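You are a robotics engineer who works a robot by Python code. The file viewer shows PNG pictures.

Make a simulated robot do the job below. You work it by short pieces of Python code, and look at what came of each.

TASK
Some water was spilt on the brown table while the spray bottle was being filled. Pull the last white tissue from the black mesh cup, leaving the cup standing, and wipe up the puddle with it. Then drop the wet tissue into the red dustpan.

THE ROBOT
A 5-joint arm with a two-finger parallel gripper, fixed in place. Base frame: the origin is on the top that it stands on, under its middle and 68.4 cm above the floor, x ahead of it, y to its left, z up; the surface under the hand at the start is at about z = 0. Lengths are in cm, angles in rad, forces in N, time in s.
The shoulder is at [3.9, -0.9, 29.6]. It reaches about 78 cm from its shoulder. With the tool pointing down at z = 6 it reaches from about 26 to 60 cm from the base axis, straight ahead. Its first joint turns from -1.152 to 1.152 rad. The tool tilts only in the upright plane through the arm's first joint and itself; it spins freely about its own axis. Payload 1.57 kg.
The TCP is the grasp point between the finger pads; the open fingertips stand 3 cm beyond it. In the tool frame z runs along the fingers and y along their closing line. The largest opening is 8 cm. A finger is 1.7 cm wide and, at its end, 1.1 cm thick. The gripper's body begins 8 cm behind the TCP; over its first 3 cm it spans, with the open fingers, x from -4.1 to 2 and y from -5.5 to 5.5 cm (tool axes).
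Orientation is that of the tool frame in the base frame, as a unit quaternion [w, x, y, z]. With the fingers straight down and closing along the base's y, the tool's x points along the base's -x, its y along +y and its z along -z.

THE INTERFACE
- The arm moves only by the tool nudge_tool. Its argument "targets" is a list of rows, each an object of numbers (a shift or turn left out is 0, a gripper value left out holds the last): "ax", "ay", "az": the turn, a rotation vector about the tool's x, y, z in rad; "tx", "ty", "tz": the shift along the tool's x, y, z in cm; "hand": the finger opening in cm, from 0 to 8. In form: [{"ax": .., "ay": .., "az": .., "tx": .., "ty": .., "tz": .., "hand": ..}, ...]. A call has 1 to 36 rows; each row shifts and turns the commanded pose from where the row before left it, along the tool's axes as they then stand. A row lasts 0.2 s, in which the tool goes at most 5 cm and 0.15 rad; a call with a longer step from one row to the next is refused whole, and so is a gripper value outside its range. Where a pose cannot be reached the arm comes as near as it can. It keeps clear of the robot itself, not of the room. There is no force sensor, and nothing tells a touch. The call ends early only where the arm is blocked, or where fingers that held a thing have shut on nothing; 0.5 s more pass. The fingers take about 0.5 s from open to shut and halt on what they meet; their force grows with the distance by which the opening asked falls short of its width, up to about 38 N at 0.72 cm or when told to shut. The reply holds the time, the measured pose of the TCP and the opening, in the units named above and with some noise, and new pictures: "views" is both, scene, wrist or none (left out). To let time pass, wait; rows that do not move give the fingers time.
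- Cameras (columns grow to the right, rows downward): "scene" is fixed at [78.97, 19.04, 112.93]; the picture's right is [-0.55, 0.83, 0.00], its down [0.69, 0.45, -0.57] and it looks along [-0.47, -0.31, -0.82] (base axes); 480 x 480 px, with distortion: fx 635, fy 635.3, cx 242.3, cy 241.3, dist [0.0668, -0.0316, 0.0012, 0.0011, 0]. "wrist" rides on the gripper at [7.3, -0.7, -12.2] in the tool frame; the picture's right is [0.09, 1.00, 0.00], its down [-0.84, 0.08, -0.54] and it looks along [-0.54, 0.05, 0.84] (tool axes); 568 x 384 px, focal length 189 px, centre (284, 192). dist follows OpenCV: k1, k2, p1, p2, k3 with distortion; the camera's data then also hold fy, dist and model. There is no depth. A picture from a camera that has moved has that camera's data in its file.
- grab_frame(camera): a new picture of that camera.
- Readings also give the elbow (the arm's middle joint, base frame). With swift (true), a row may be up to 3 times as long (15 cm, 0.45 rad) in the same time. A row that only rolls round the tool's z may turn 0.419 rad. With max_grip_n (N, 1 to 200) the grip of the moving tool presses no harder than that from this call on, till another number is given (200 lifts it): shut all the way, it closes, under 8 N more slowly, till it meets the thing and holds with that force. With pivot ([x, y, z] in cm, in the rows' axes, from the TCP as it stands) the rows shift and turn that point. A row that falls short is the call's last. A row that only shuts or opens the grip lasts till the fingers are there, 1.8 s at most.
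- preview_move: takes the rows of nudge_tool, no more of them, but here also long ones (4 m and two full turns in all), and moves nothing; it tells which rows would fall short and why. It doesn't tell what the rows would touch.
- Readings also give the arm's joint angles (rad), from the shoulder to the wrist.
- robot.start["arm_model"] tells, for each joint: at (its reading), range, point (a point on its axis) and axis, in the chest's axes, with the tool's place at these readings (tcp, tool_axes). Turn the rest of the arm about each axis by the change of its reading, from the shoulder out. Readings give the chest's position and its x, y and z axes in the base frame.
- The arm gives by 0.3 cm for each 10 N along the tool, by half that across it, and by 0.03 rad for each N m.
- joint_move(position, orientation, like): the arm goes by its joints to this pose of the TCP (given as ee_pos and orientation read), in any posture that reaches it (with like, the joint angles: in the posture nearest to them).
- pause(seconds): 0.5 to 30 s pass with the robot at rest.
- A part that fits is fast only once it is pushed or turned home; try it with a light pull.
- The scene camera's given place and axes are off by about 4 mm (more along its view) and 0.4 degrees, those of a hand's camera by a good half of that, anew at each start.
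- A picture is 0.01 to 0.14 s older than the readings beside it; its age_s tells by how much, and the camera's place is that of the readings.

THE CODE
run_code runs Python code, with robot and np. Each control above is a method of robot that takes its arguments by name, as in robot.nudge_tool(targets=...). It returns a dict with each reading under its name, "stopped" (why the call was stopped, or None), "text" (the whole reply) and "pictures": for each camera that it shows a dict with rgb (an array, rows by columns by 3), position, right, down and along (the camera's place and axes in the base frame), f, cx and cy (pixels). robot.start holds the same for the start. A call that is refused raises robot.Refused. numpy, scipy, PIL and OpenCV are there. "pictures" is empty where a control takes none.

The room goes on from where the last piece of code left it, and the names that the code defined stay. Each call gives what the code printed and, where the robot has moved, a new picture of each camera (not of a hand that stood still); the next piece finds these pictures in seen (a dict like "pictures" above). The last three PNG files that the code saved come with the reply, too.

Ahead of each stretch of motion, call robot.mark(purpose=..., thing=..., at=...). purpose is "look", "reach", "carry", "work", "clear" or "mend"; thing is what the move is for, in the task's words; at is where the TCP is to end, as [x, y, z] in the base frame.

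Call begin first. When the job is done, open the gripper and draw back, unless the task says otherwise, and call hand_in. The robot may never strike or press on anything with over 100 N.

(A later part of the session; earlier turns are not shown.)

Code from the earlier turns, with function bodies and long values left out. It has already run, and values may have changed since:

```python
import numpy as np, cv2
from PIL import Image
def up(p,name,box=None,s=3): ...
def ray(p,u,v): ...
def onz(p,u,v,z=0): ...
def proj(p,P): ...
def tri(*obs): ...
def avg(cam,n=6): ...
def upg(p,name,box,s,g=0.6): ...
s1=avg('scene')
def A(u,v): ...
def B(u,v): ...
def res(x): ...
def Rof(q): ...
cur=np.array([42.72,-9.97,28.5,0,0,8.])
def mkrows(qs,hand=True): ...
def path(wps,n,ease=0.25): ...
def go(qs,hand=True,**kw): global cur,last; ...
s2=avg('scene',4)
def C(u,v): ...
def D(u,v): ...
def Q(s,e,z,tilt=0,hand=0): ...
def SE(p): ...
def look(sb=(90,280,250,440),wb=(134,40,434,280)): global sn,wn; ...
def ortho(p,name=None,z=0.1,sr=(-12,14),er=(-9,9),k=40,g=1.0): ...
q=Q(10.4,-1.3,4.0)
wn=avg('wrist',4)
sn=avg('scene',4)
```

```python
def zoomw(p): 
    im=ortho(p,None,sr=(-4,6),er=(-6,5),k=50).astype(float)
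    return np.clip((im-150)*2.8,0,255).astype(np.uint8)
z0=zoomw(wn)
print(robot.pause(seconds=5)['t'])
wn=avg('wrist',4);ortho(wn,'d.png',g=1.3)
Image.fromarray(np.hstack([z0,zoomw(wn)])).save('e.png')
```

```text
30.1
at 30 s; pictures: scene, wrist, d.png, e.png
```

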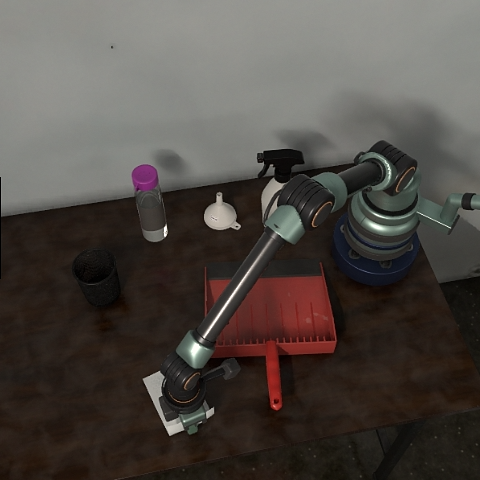

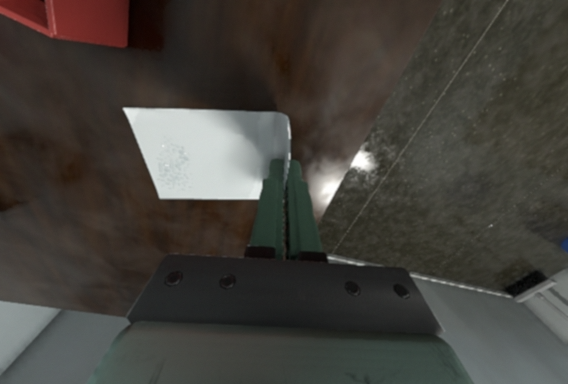

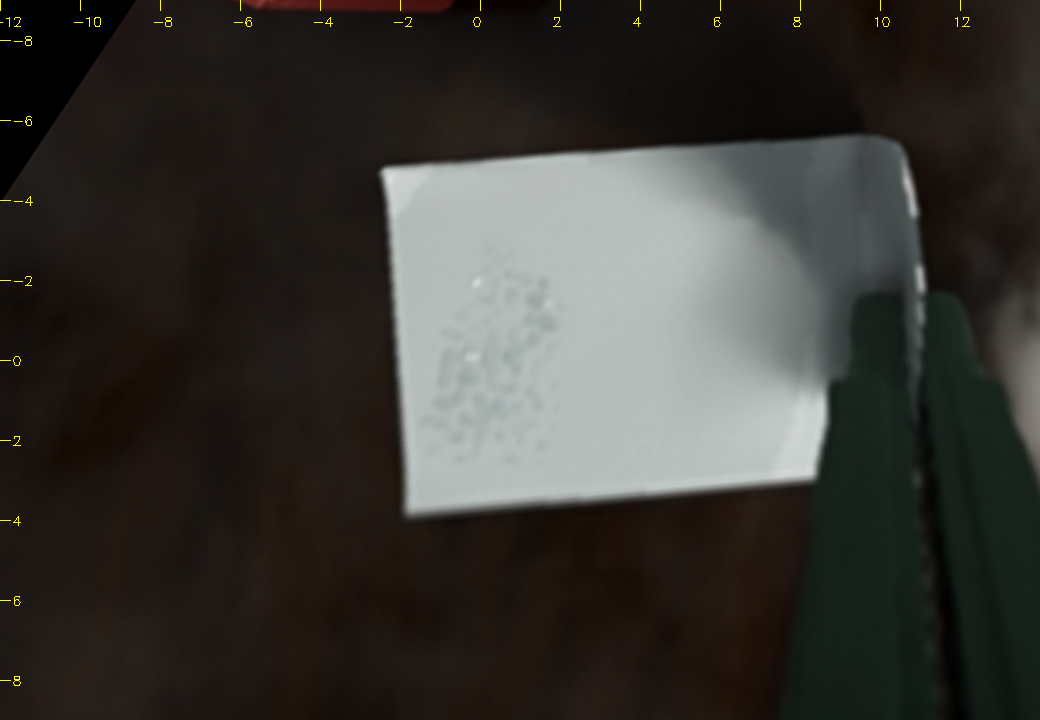

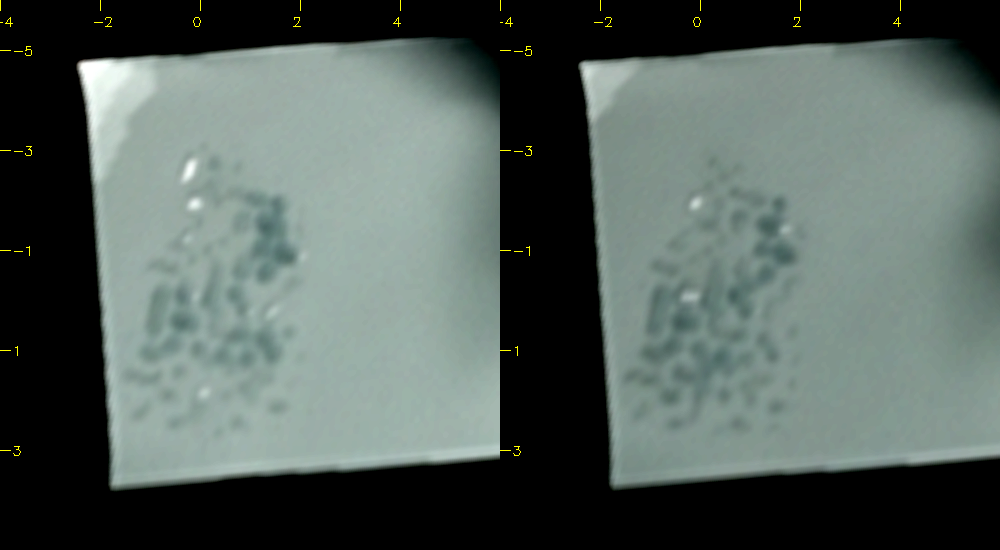

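```python
q=Q(12.3,-0.6,10.5)
robot.mark(purpose='work',thing='puddle',at=[float(x) for x in q[:3]])
r=go(path([Q(11.7,-1.1,6),q],9,0.2))
wn=avg('wrist',8);sn=avg('scene',4);ortho(wn,'d.png',g=0.6);upg(wn,'a.png',(134,40,434,280),4,0.7)
```

```text
t: 32.1
ee_pos: [53.93, -8.39, 10.39]
orientation: [0.002, 0.281, 0.96, 0.0]
opening: 0.15
joint angles: [0.154, 0.939, 0.0, 1.08, 0.0, 1.119, 0.419]
 stopped: None cmd [53.86 -8.29 10.5  -0.57  0.    0.  ]
at 32 s; pictures: scene, wrist, d.png, a.png
```

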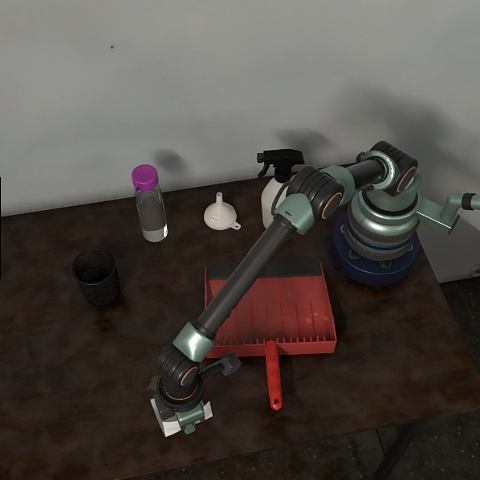

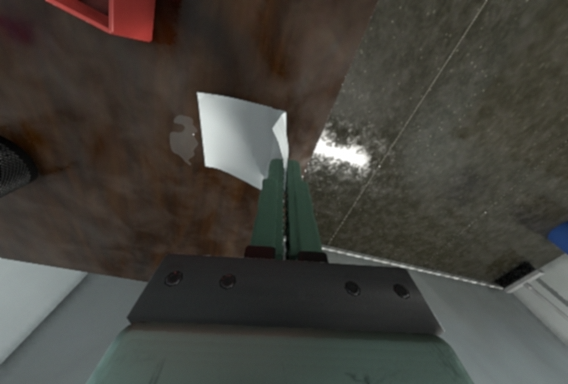

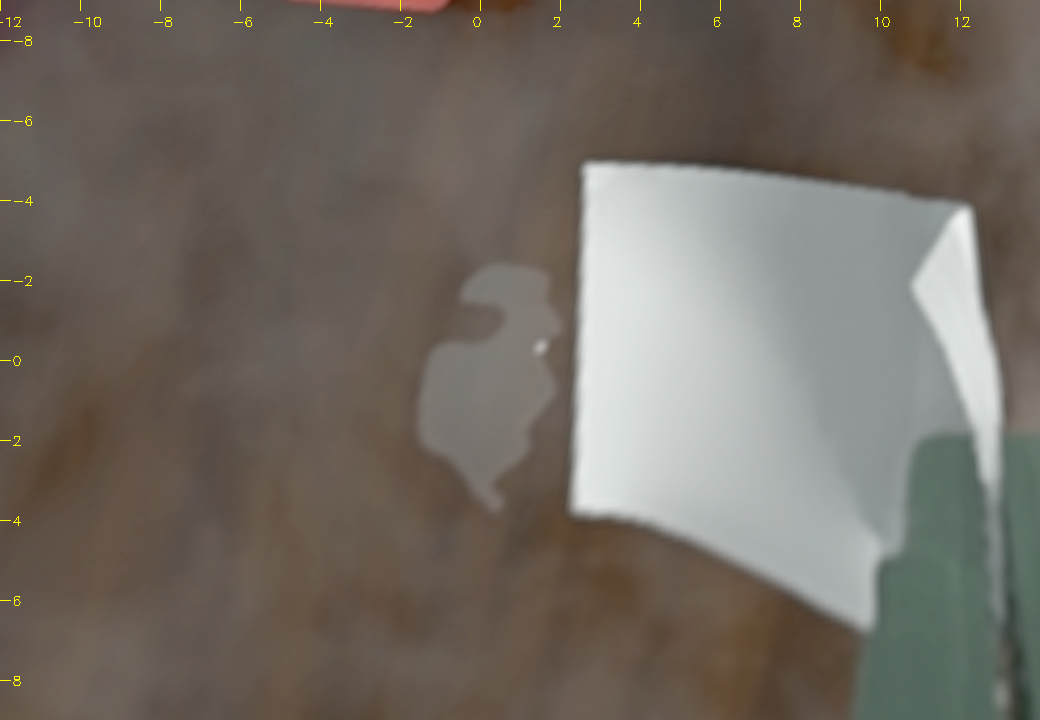

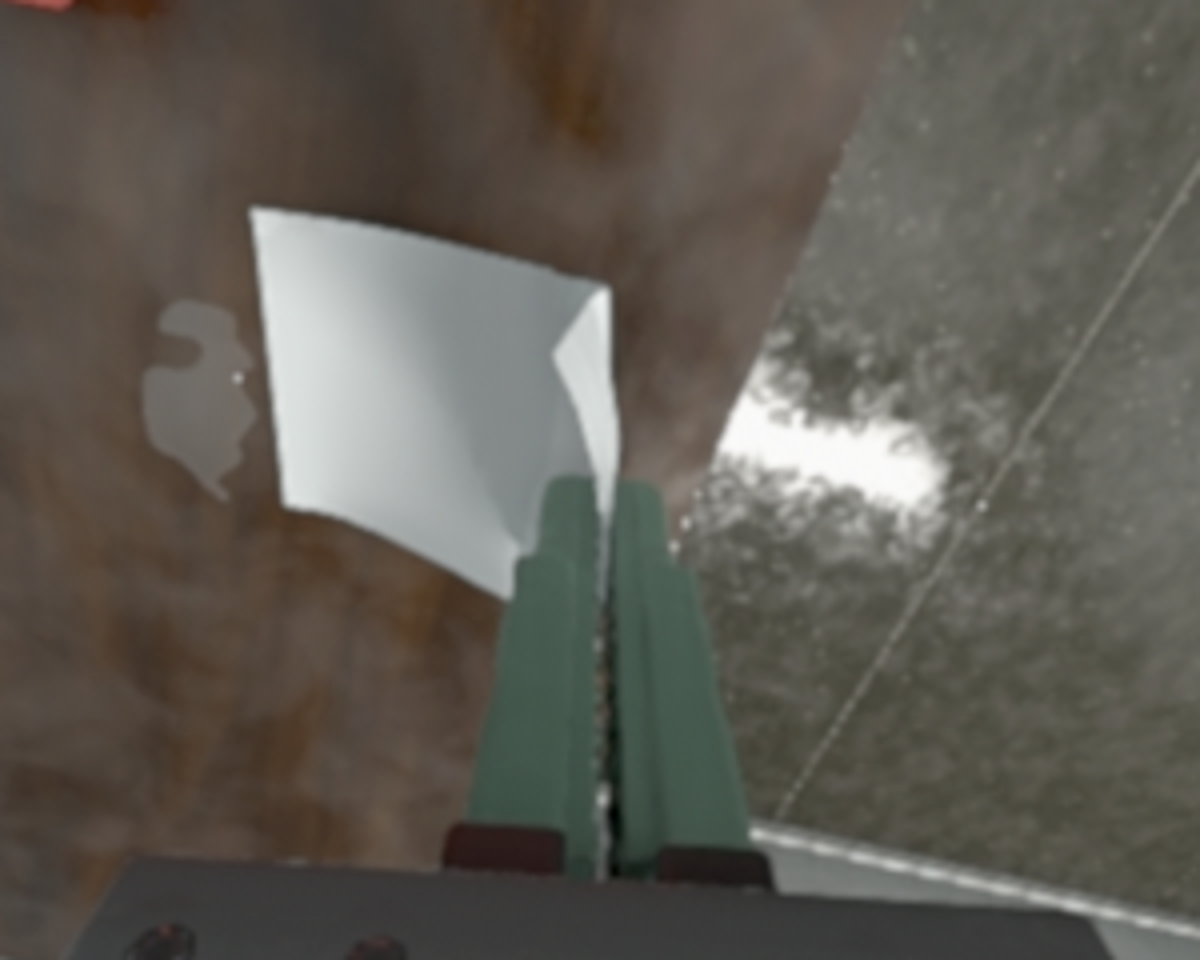

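```python
e0=0.7
qa=path([Q(9,-0.3,15.0),Q(2,0.2,18),Q(-8,e0,18.3),Q(-11.8,e0,17.2)],10,0.2)
save=cur.copy();cur=qa[-1].copy()
qb=path([Q(-10.6,e0,15.7),Q(-7,e0,13.8),Q(-4.2,e0,11.6),Q(-2.4,e0,9.5),Q(-1.2,e0,6.5),Q(0.2,e0,3.6)],12,0.2)
cur=qb[-1].copy()
qc=path([Q(0.8,e0,3.5),Q(3.6,e0,3.5)],14,0.1)
cur=save
qs=np.vstack([qa,qb,qc]);print(len(qs))
pv=robot.preview_move(targets=mkrows(qs));print(pv['text'])
if 'every row' in pv['text']:
    robot.mark(purpose='work',thing='puddle',at=[float(x) for x in qs[-1][:3]])
    r=go(qs)
    wn=avg('wrist',8);sn=avg('scene',4);ortho(wn,'d.png',g=1.0);upg(sn,'b.png',(90,280,250,440),6,0.7)
```

```text
36
every row is in reach
t: 39.7
ee_pos: [50.2, -16.29, 3.5]
orientation: [0.001, 0.281, 0.96, 0.0]
opening: 0.15
joint angles: [0.314, 1.011, 0.0, 1.201, 0.0, 0.927, 0.258]
 stopped: None cmd [ 50.24 -16.3    3.5   -0.57   0.     0.  ]
at 40 s; pictures: scene, wrist, d.png, b.png
```

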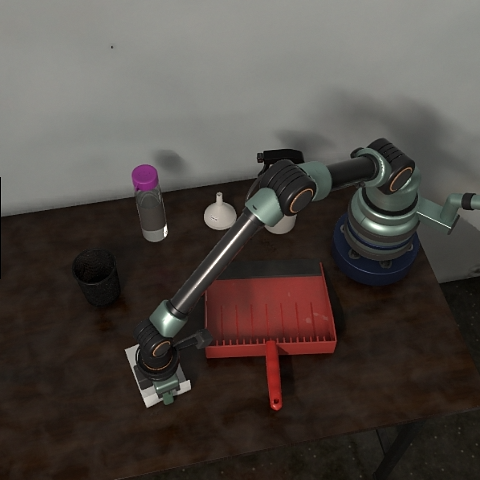

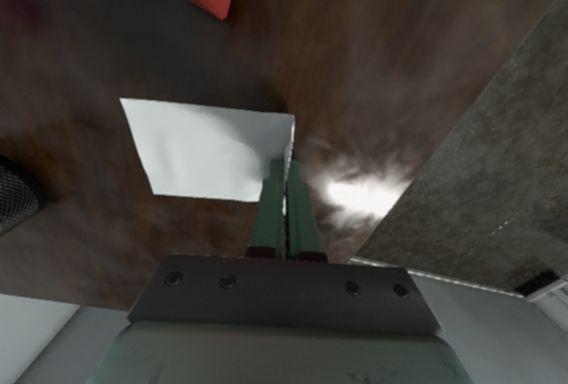

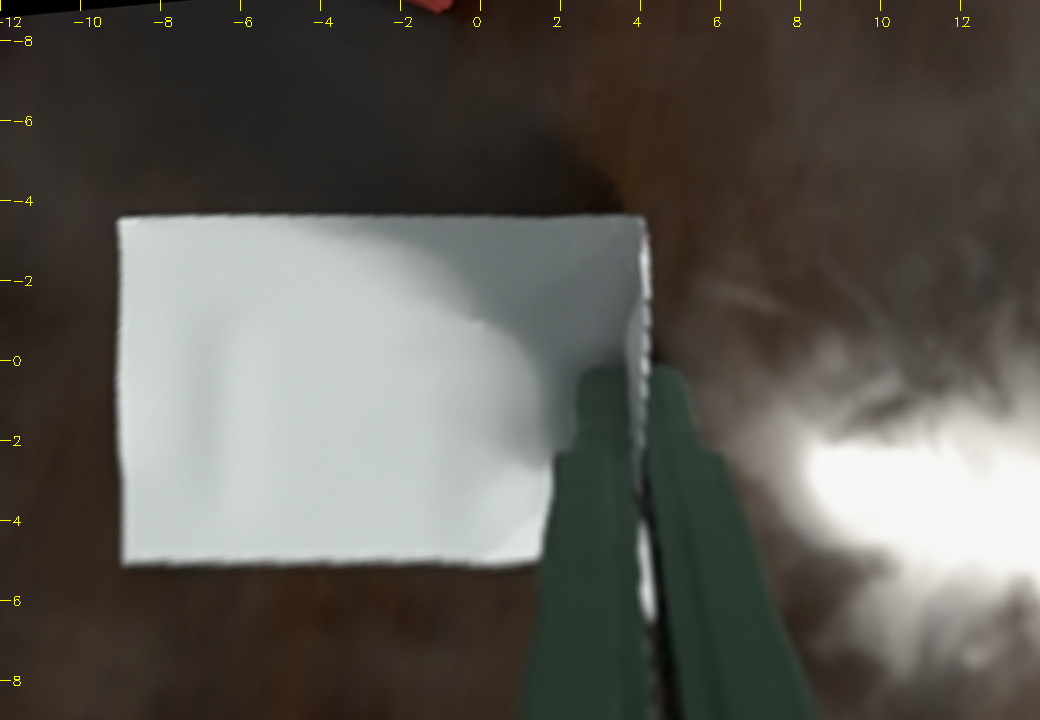

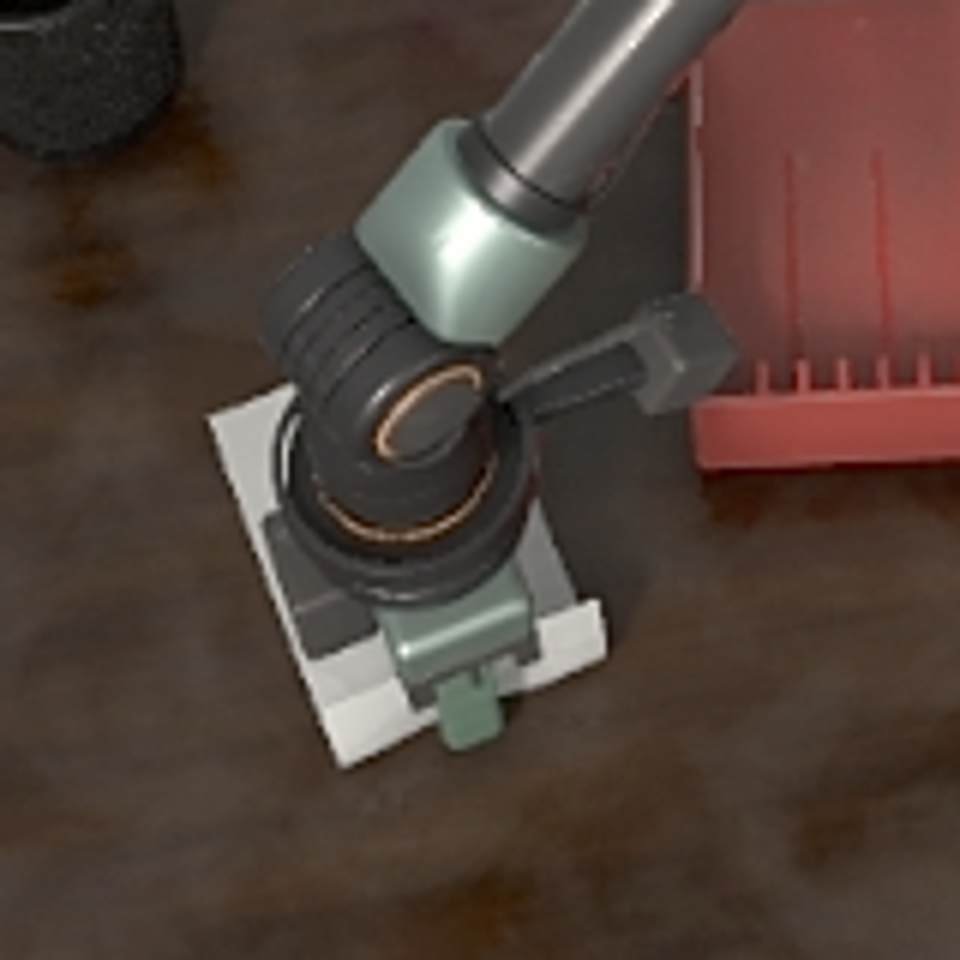

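```python
q=Q(7.5,e0,3.5)
robot.mark(purpose='work',thing='puddle',at=[float(x) for x in q[:3]])
r=go(path([q],16,0.1))
wn=avg('wrist',8);ortho(wn,'d.png',g=0.8);Image.fromarray(zoomw(wn)).save('e.png')
```

```text
t: 43.3
ee_pos: [52.42, -12.96, 3.48]
orientation: [0.002, 0.281, 0.96, 0.0]
opening: 0.15
joint angles: [0.244, 1.058, 0.0, 1.115, 0.0, 0.965, 0.326]
 stopped: None cmd [ 52.35 -13.02   3.5   -0.57   0.     0.  ]
at 43 s; pictures: scene, wrist, d.png, e.png
```

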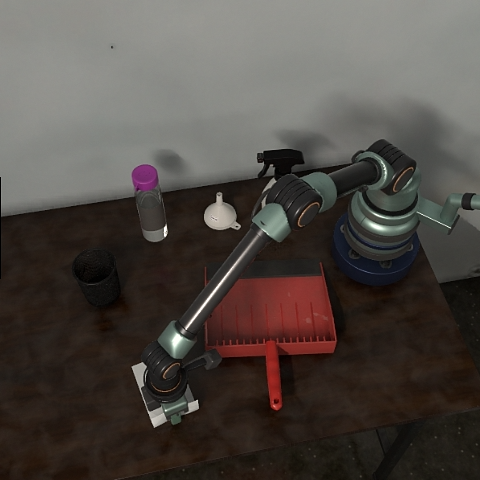

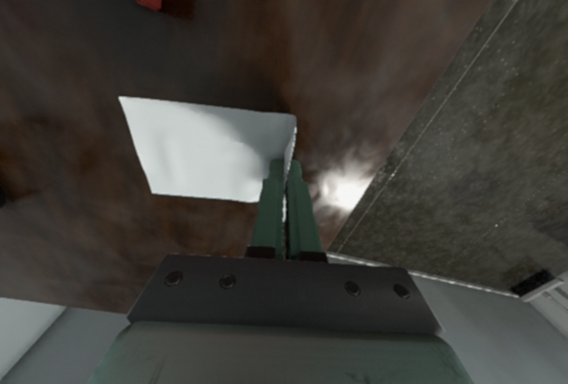

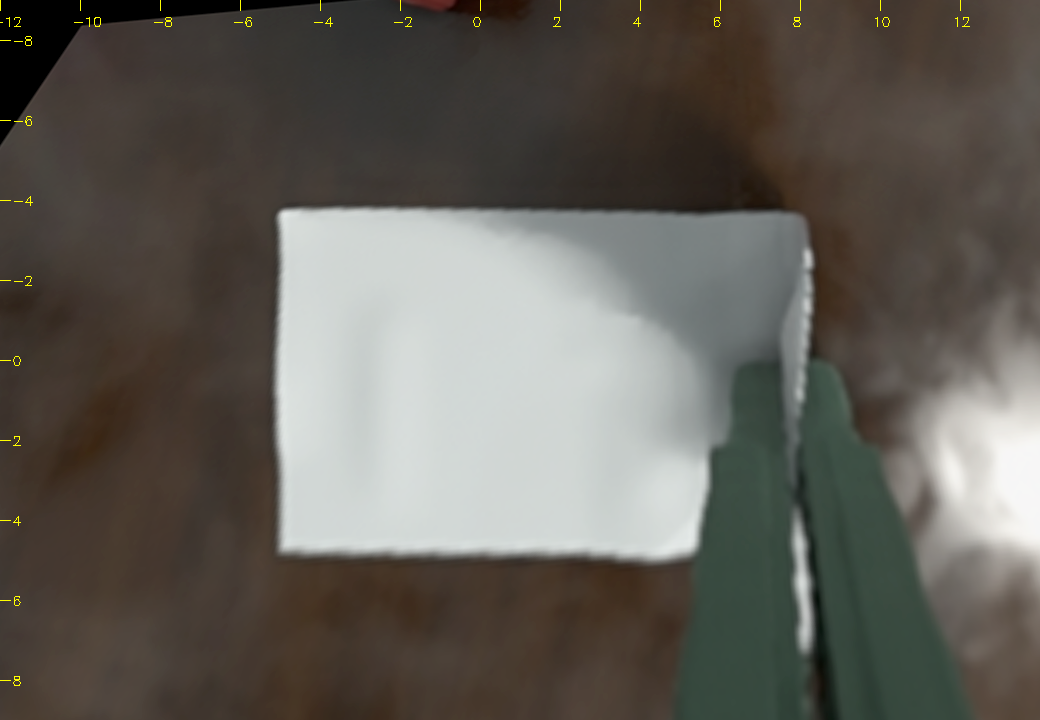

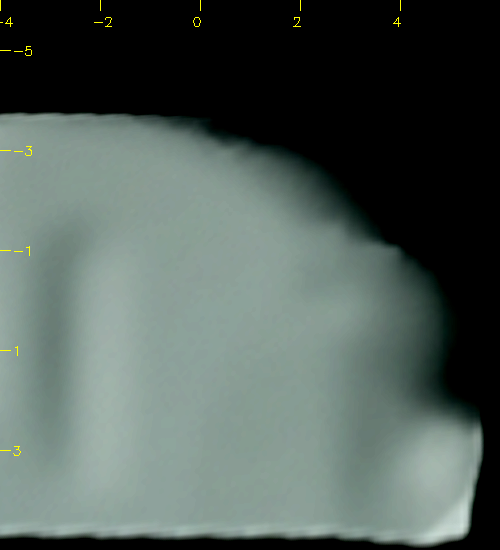

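```python
q=Q(9.5,0.3,18)
robot.mark(purpose='work',thing='puddle',at=[float(x) for x in q[:3]])
r=go(path([Q(9,e0,6),q],11,0.25))
wn=avg('wrist',8);sn=avg('scene',6);ortho(wn,'d.png',g=0.6,sr=(-15,12));upg(wn,'a.png',(134,20,434,260),4,0.7)
```

```text
t: 45.9
ee_pos: [52.99, -11.03, 17.92]
orientation: [0.002, 0.281, 0.96, 0.0]
opening: 0.15
joint angles: [0.208, 0.817, 0.0, 1.035, 0.0, 1.286, 0.363]
 stopped: None cmd [ 53.1  -11.13  18.    -0.57   0.     0.  ]
at 47 s; pictures: scene, wrist, d.png, a.png
```

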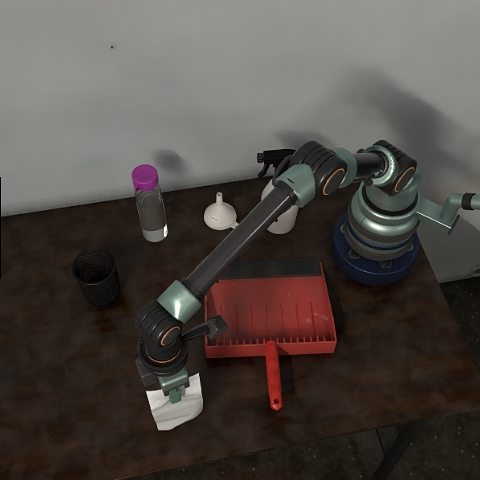

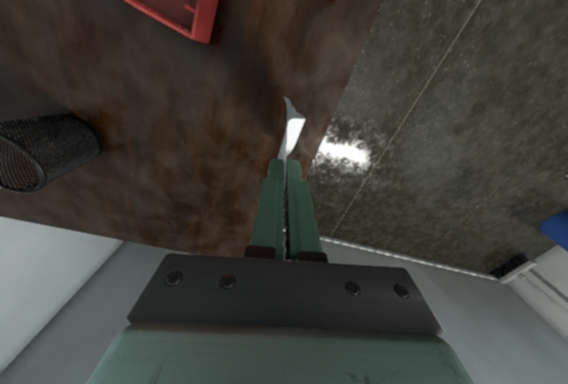

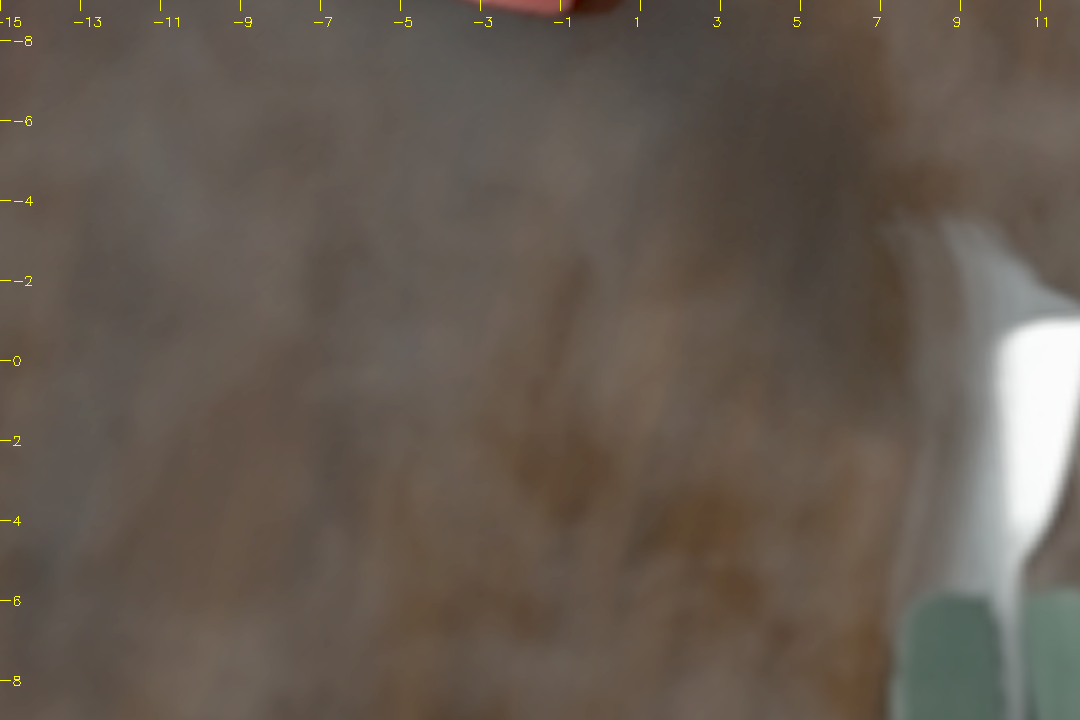

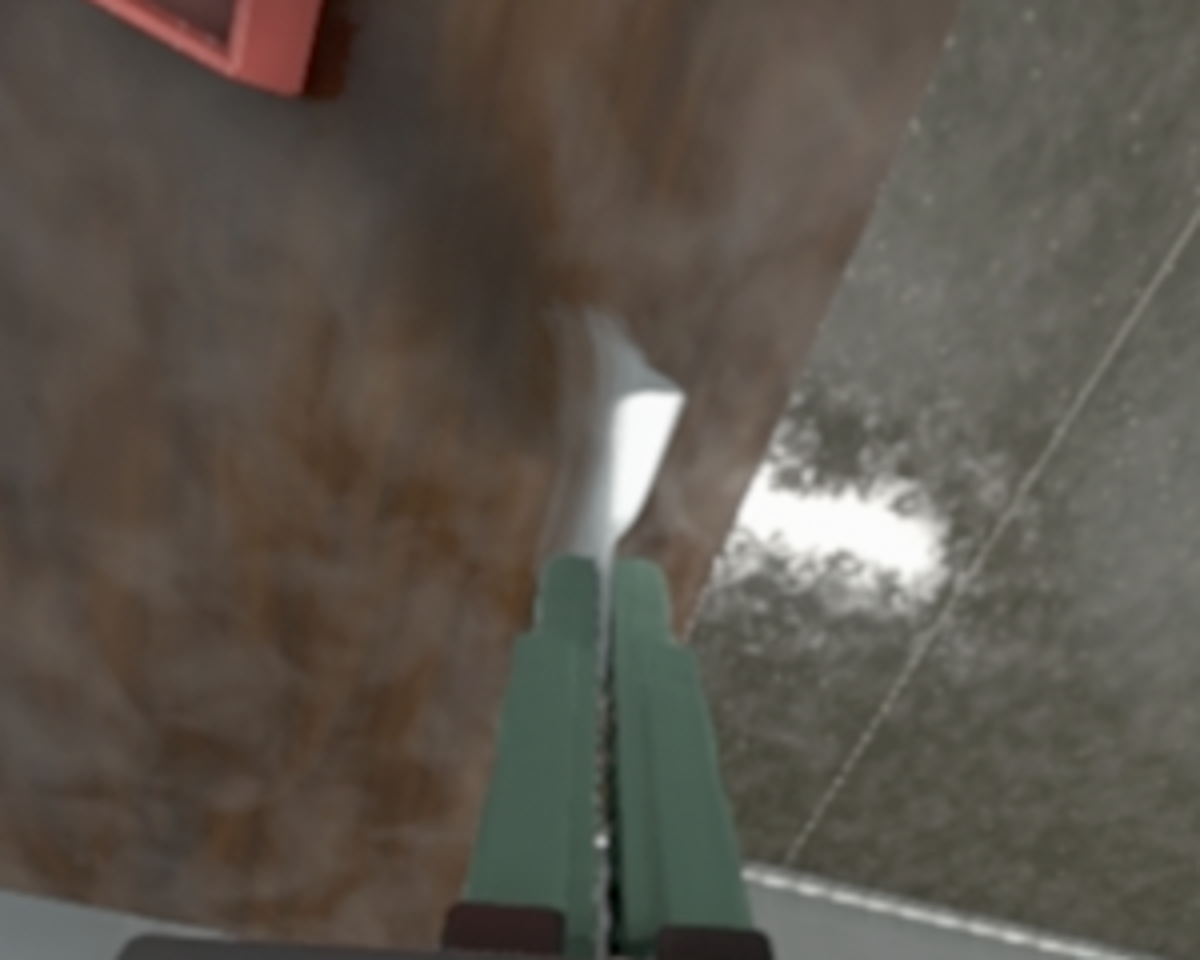

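```python
PA=np.array([40,-14.96]);uu=np.array([-0.593,0.805]);ww=np.array([-0.805,-0.593]);yp=np.arctan2(0.593,0.805)
def U(u,w,z,y=yp,tilt=0,hand=0):
    p=PA+u*uu+w*ww;return [p[0],p[1],z,y,tilt,hand]
qs=path([U(-2,-7,23.3,-0.2),U(1.8,3,24,0.36),U(3.8,7.2,22,0.58),U(4.8,7.5,16.8),U(9.3,7.5,14,yp,-0.02),U(12.2,7.5,11.3,yp,-0.04),U(14.3,7.5,8.3,yp,-0.05)],25,0.2)
rows=mkrows(qs);print(max(np.linalg.norm([r['ax'],r['ay'],r['az']]) for r in rows),max(np.linalg.norm([r['tx'],r['ty'],r['tz']]) for r in rows))
pv=robot.preview_move(targets=rows);print(pv['text'])
if 'every row' in pv['text']:
    robot.mark(purpose='carry',thing='wet tissue',at=[float(x) for x in qs[-1][:3]])
    r=go(qs)
    wn=avg('wrist',3);sn=avg('scene',10);up(wn,'a.png',None,2)
    Image.fromarray(np.vstack([ortho(s1,g=0.6,sr=(-16,16),er=(-10,10),k=30),ortho(sn,g=0.6,sr=(-16,16),er=(-10,10),k=30)])).save('d.png')
    upg(sn,'b.png',(60,180,380,480),4,0.7)
```

```text
0.10987715100169157 2.340822091107233
every row is in reach
t: 52.6
ee_pos: [25.51, -8.02, 8.2]
orientation: [-0.018, -0.312, 0.95, 0.012]
opening: 0.15
joint angles: [0.305, 0.161, 0.0, 2.456, 0.0, 0.569, -0.939]
 stopped: None cmd [25.48 -7.9   8.3   0.63 -0.05  0.  ]
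at 53 s; pictures: scene, wrist, a.png, d.png, b.png
```

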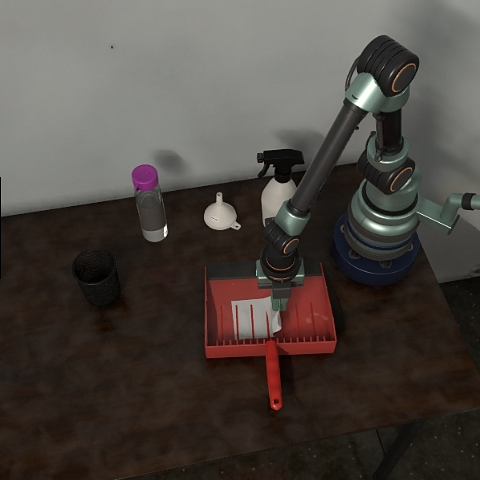

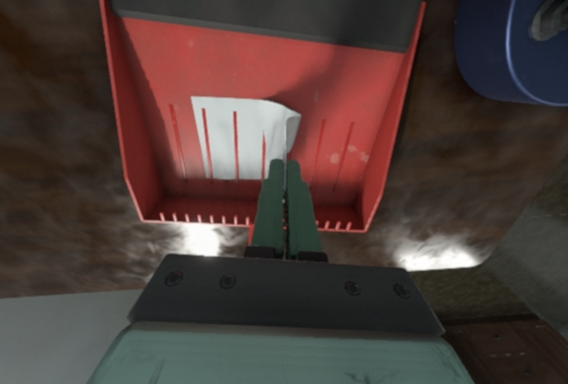

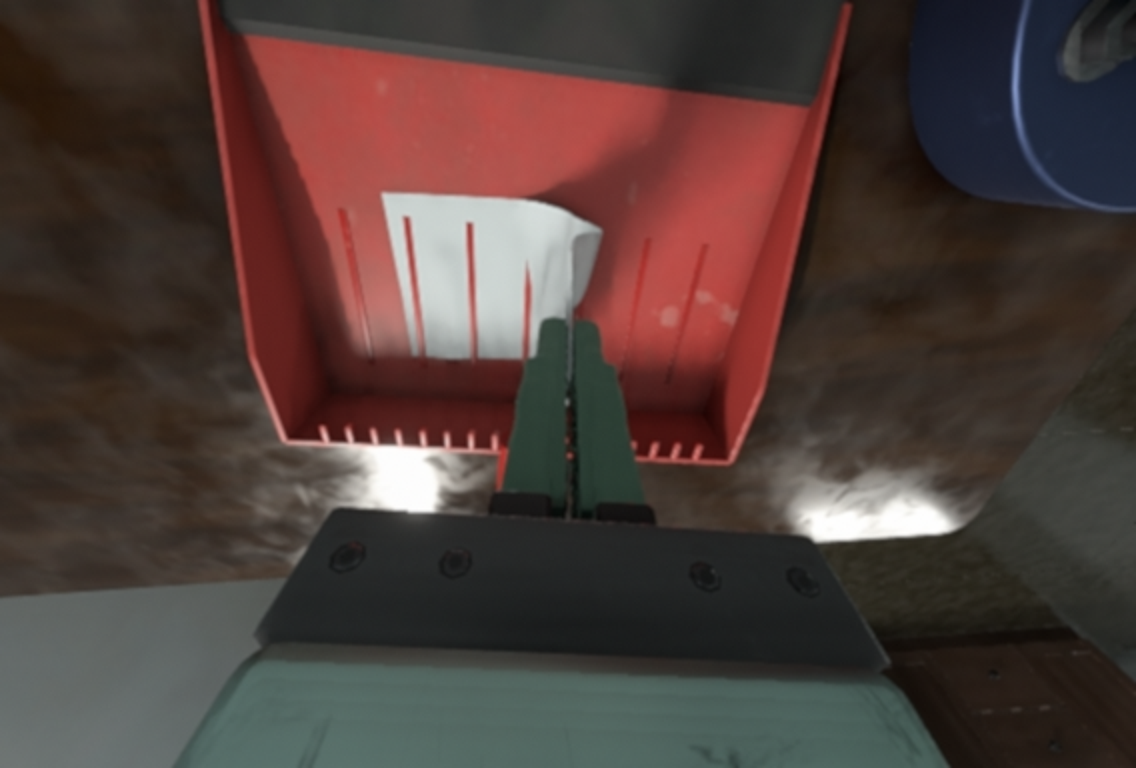

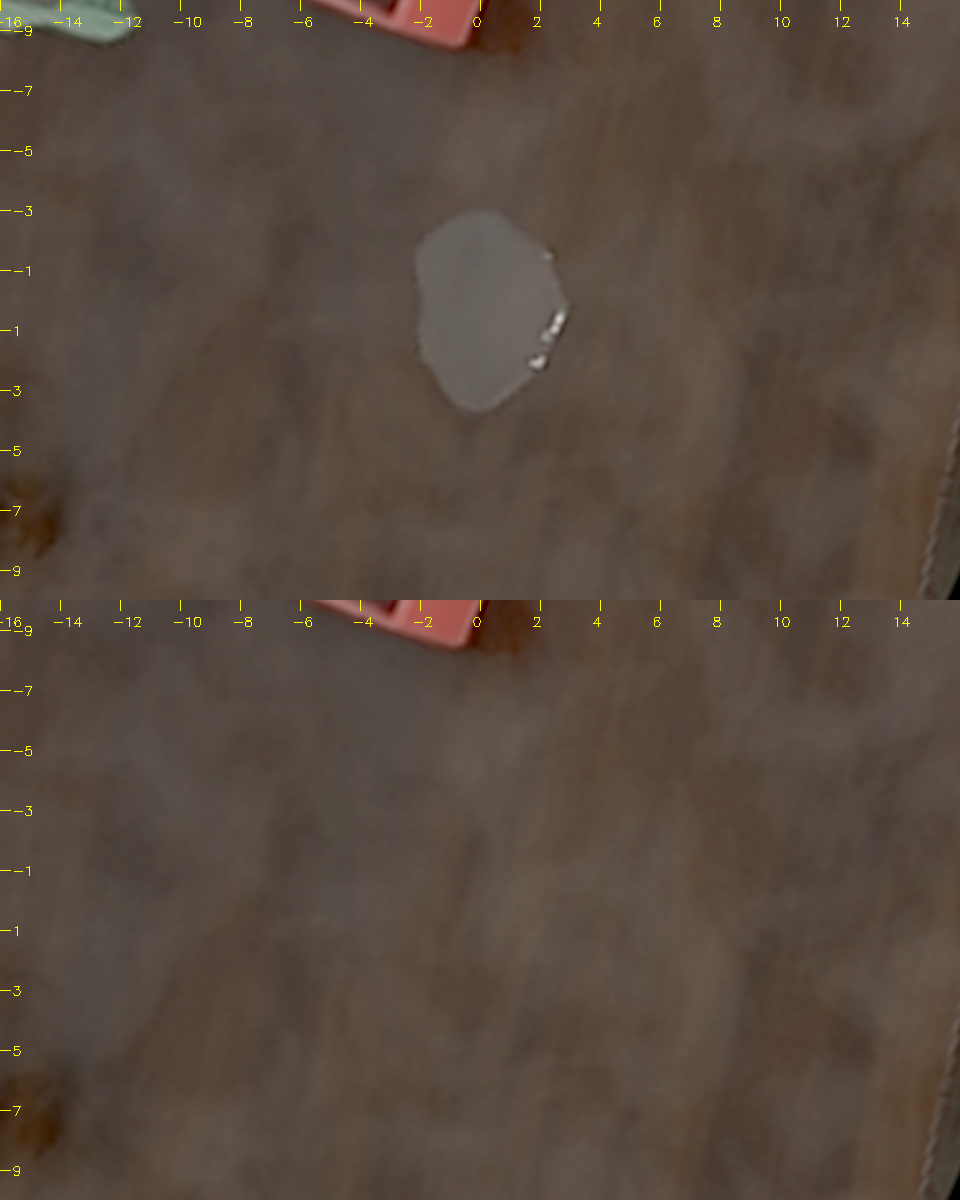

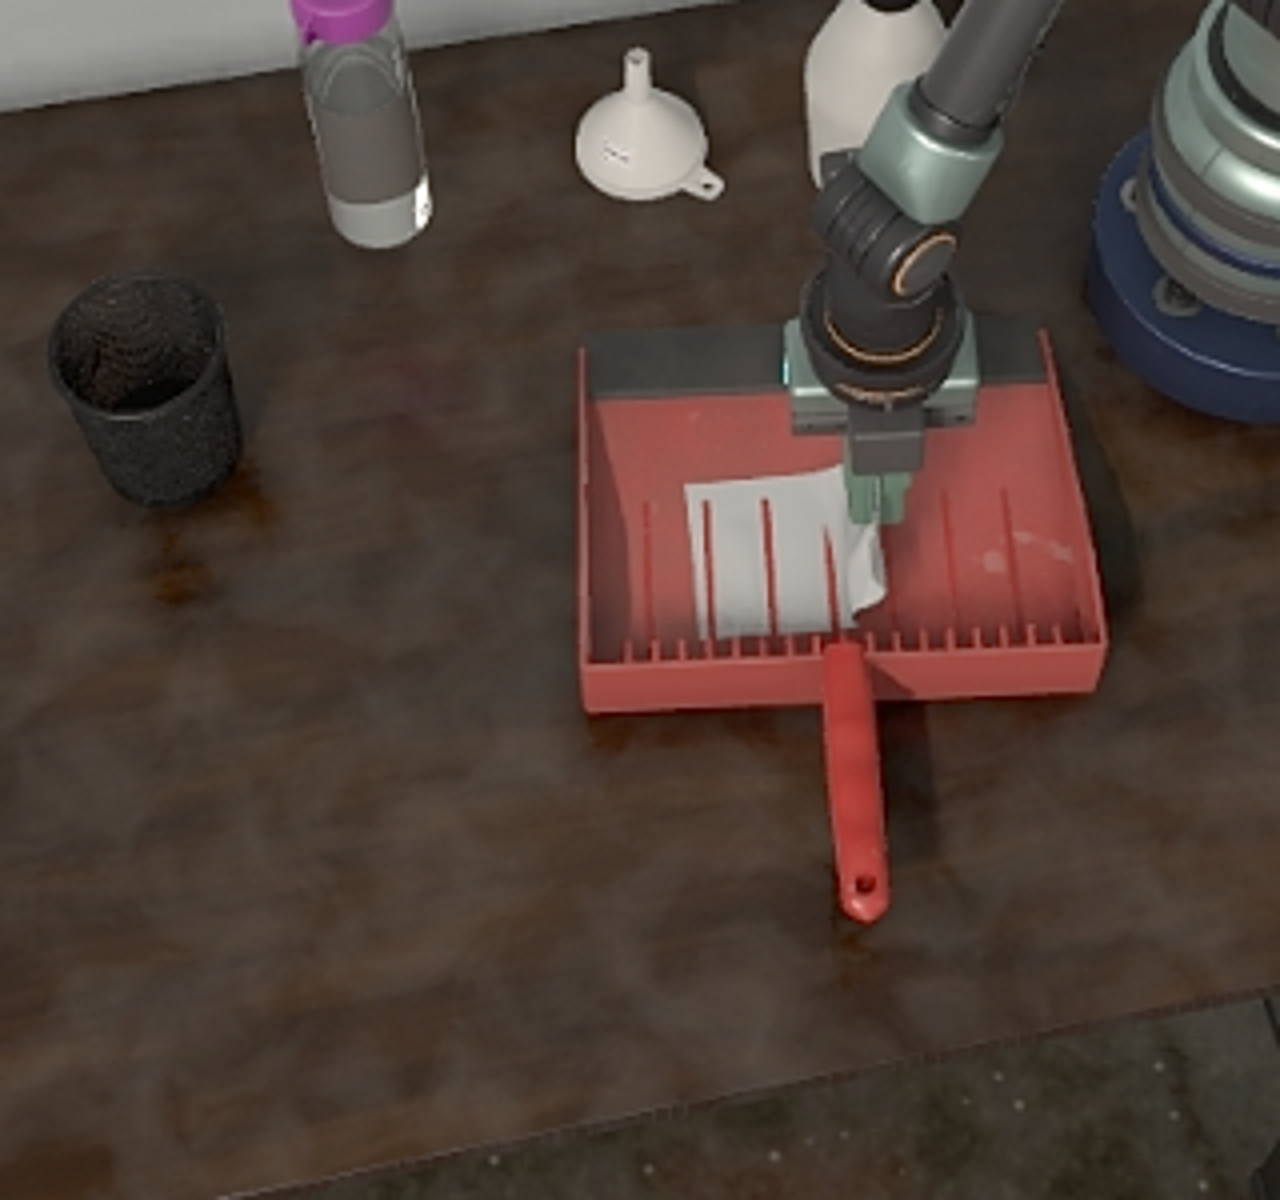

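```python
save=cur.copy();qo=cur.copy();qo[5]=8;cur=qo.copy()
qu=path([[29.5,-6.5,25,yp,0,8]],7);cur=save
qs=np.vstack([qo,qu])
pv=robot.preview_move(targets=mkrows(qs));print(pv['text'])
if 'every row' in pv['text']:
    robot.mark(purpose='clear',thing='wet tissue',at=[29.5,-6.5,25])
    r=go(qs)
    wn=avg('wrist',3);sn=avg('scene',8);up(wn,'a.png',None,2)
    upg(sn,'b.png',(0,120,480,480),3,0.7)
    d=np.abs(sn['rgb'].astype(int)-s2['rgb'].astype(int)).sum(2)
    Image.fromarray(np.clip(d*4,0,255).astype(np.uint8)).resize((960,960)).save('c.png')
```

```text
every row is in reach
t: 55.8
ee_pos: [29.39, -6.31, 24.96]
orientation: [-0.002, -0.312, 0.95, 0.001]
opening: 8.0
joint angles: [0.215, -0.197, 0.0, 2.143, 0.0, 1.201, -0.848]
 stopped: None cmd [29.5  -6.5  25.    0.63  0.    8.  ]
at 56 s; pictures: scene, wrist, a.png, b.png, c.png
```

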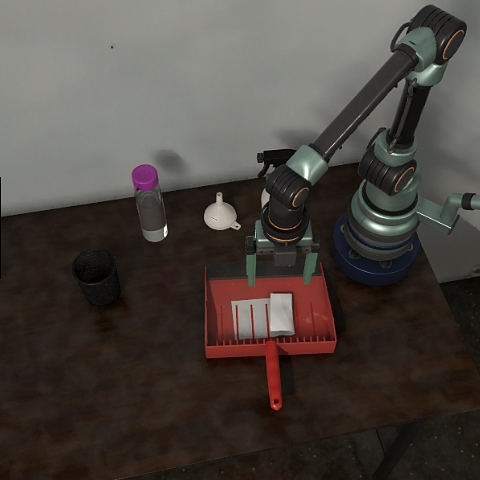

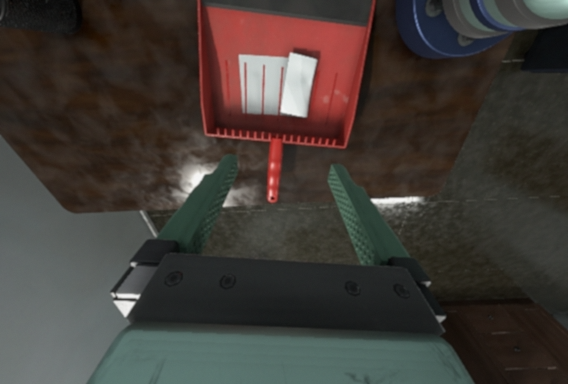

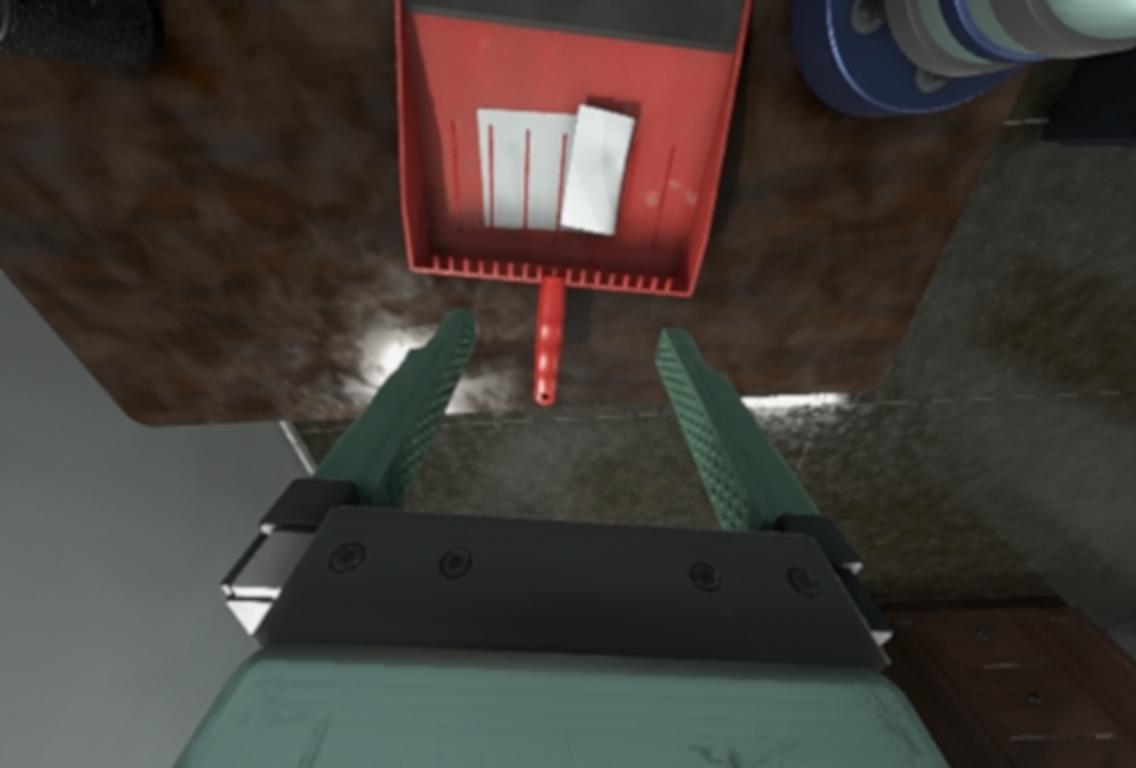

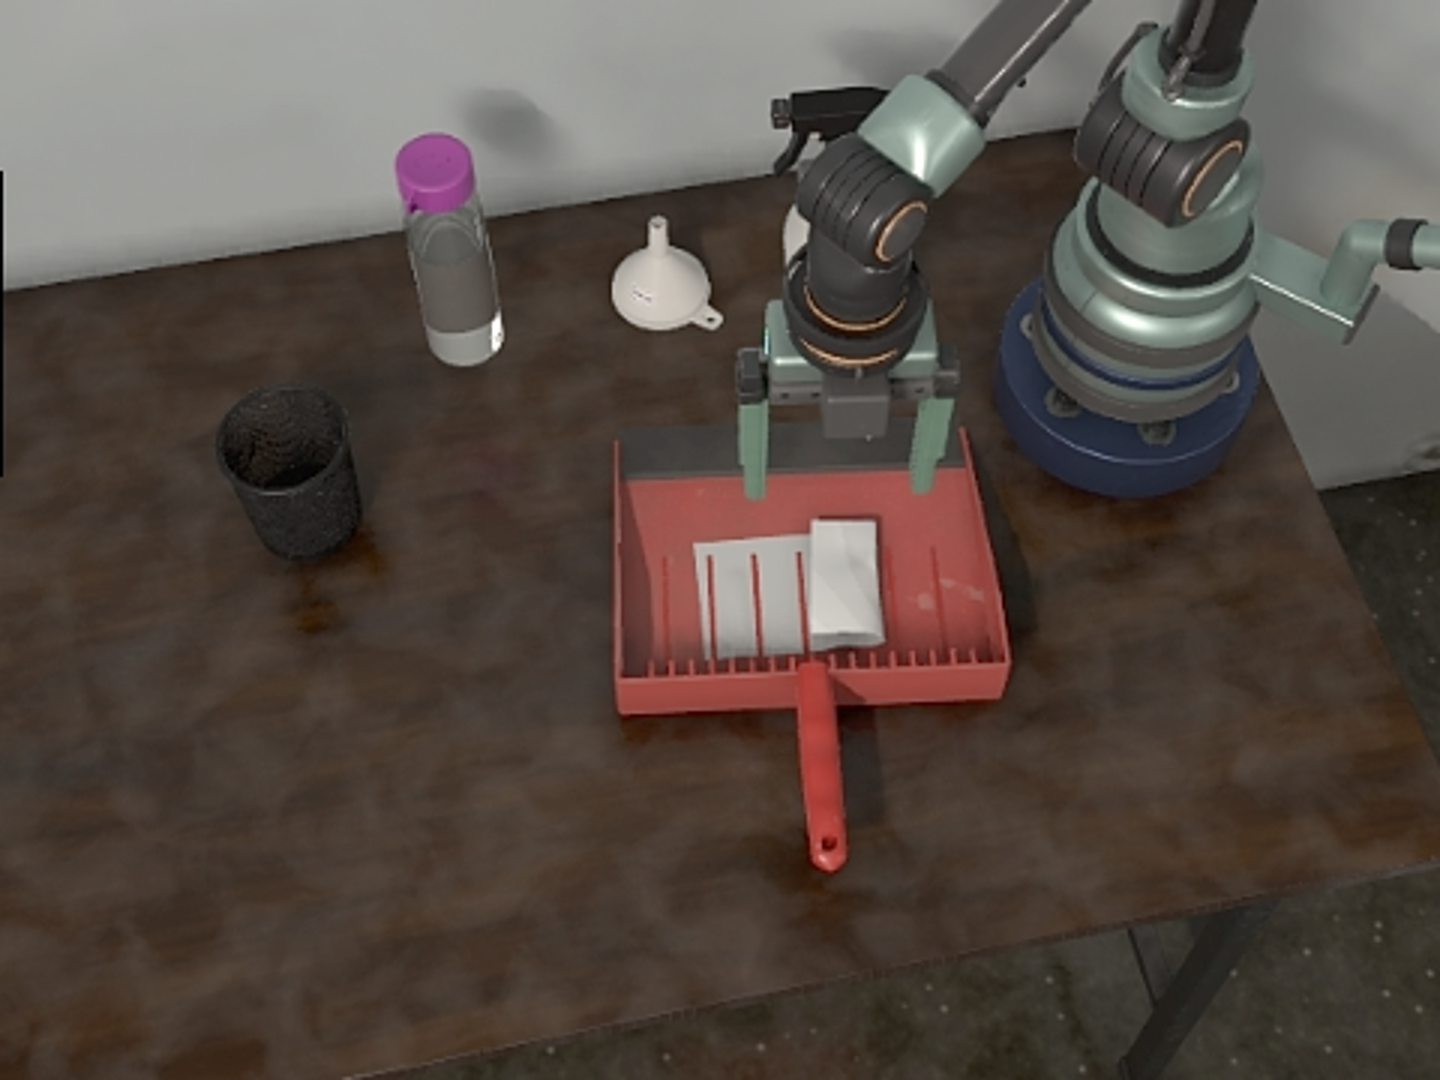

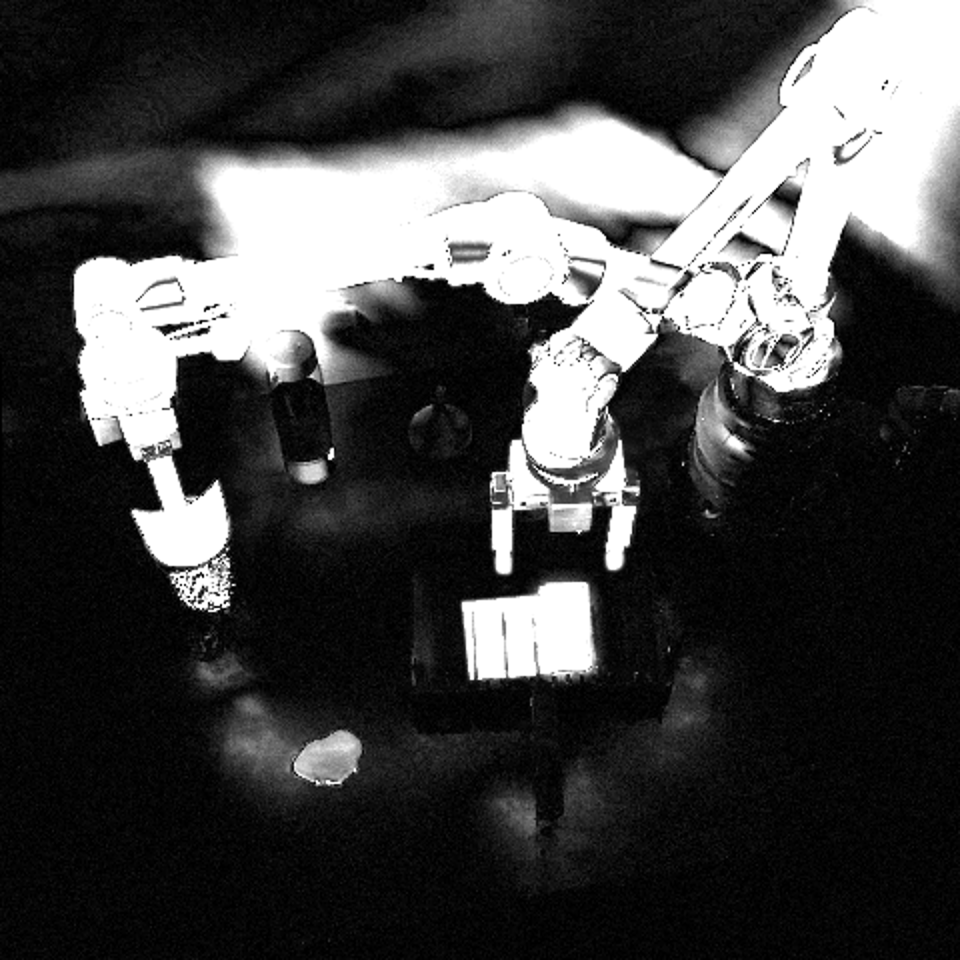

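Request:
hand_in()

```text
Handed in.
```

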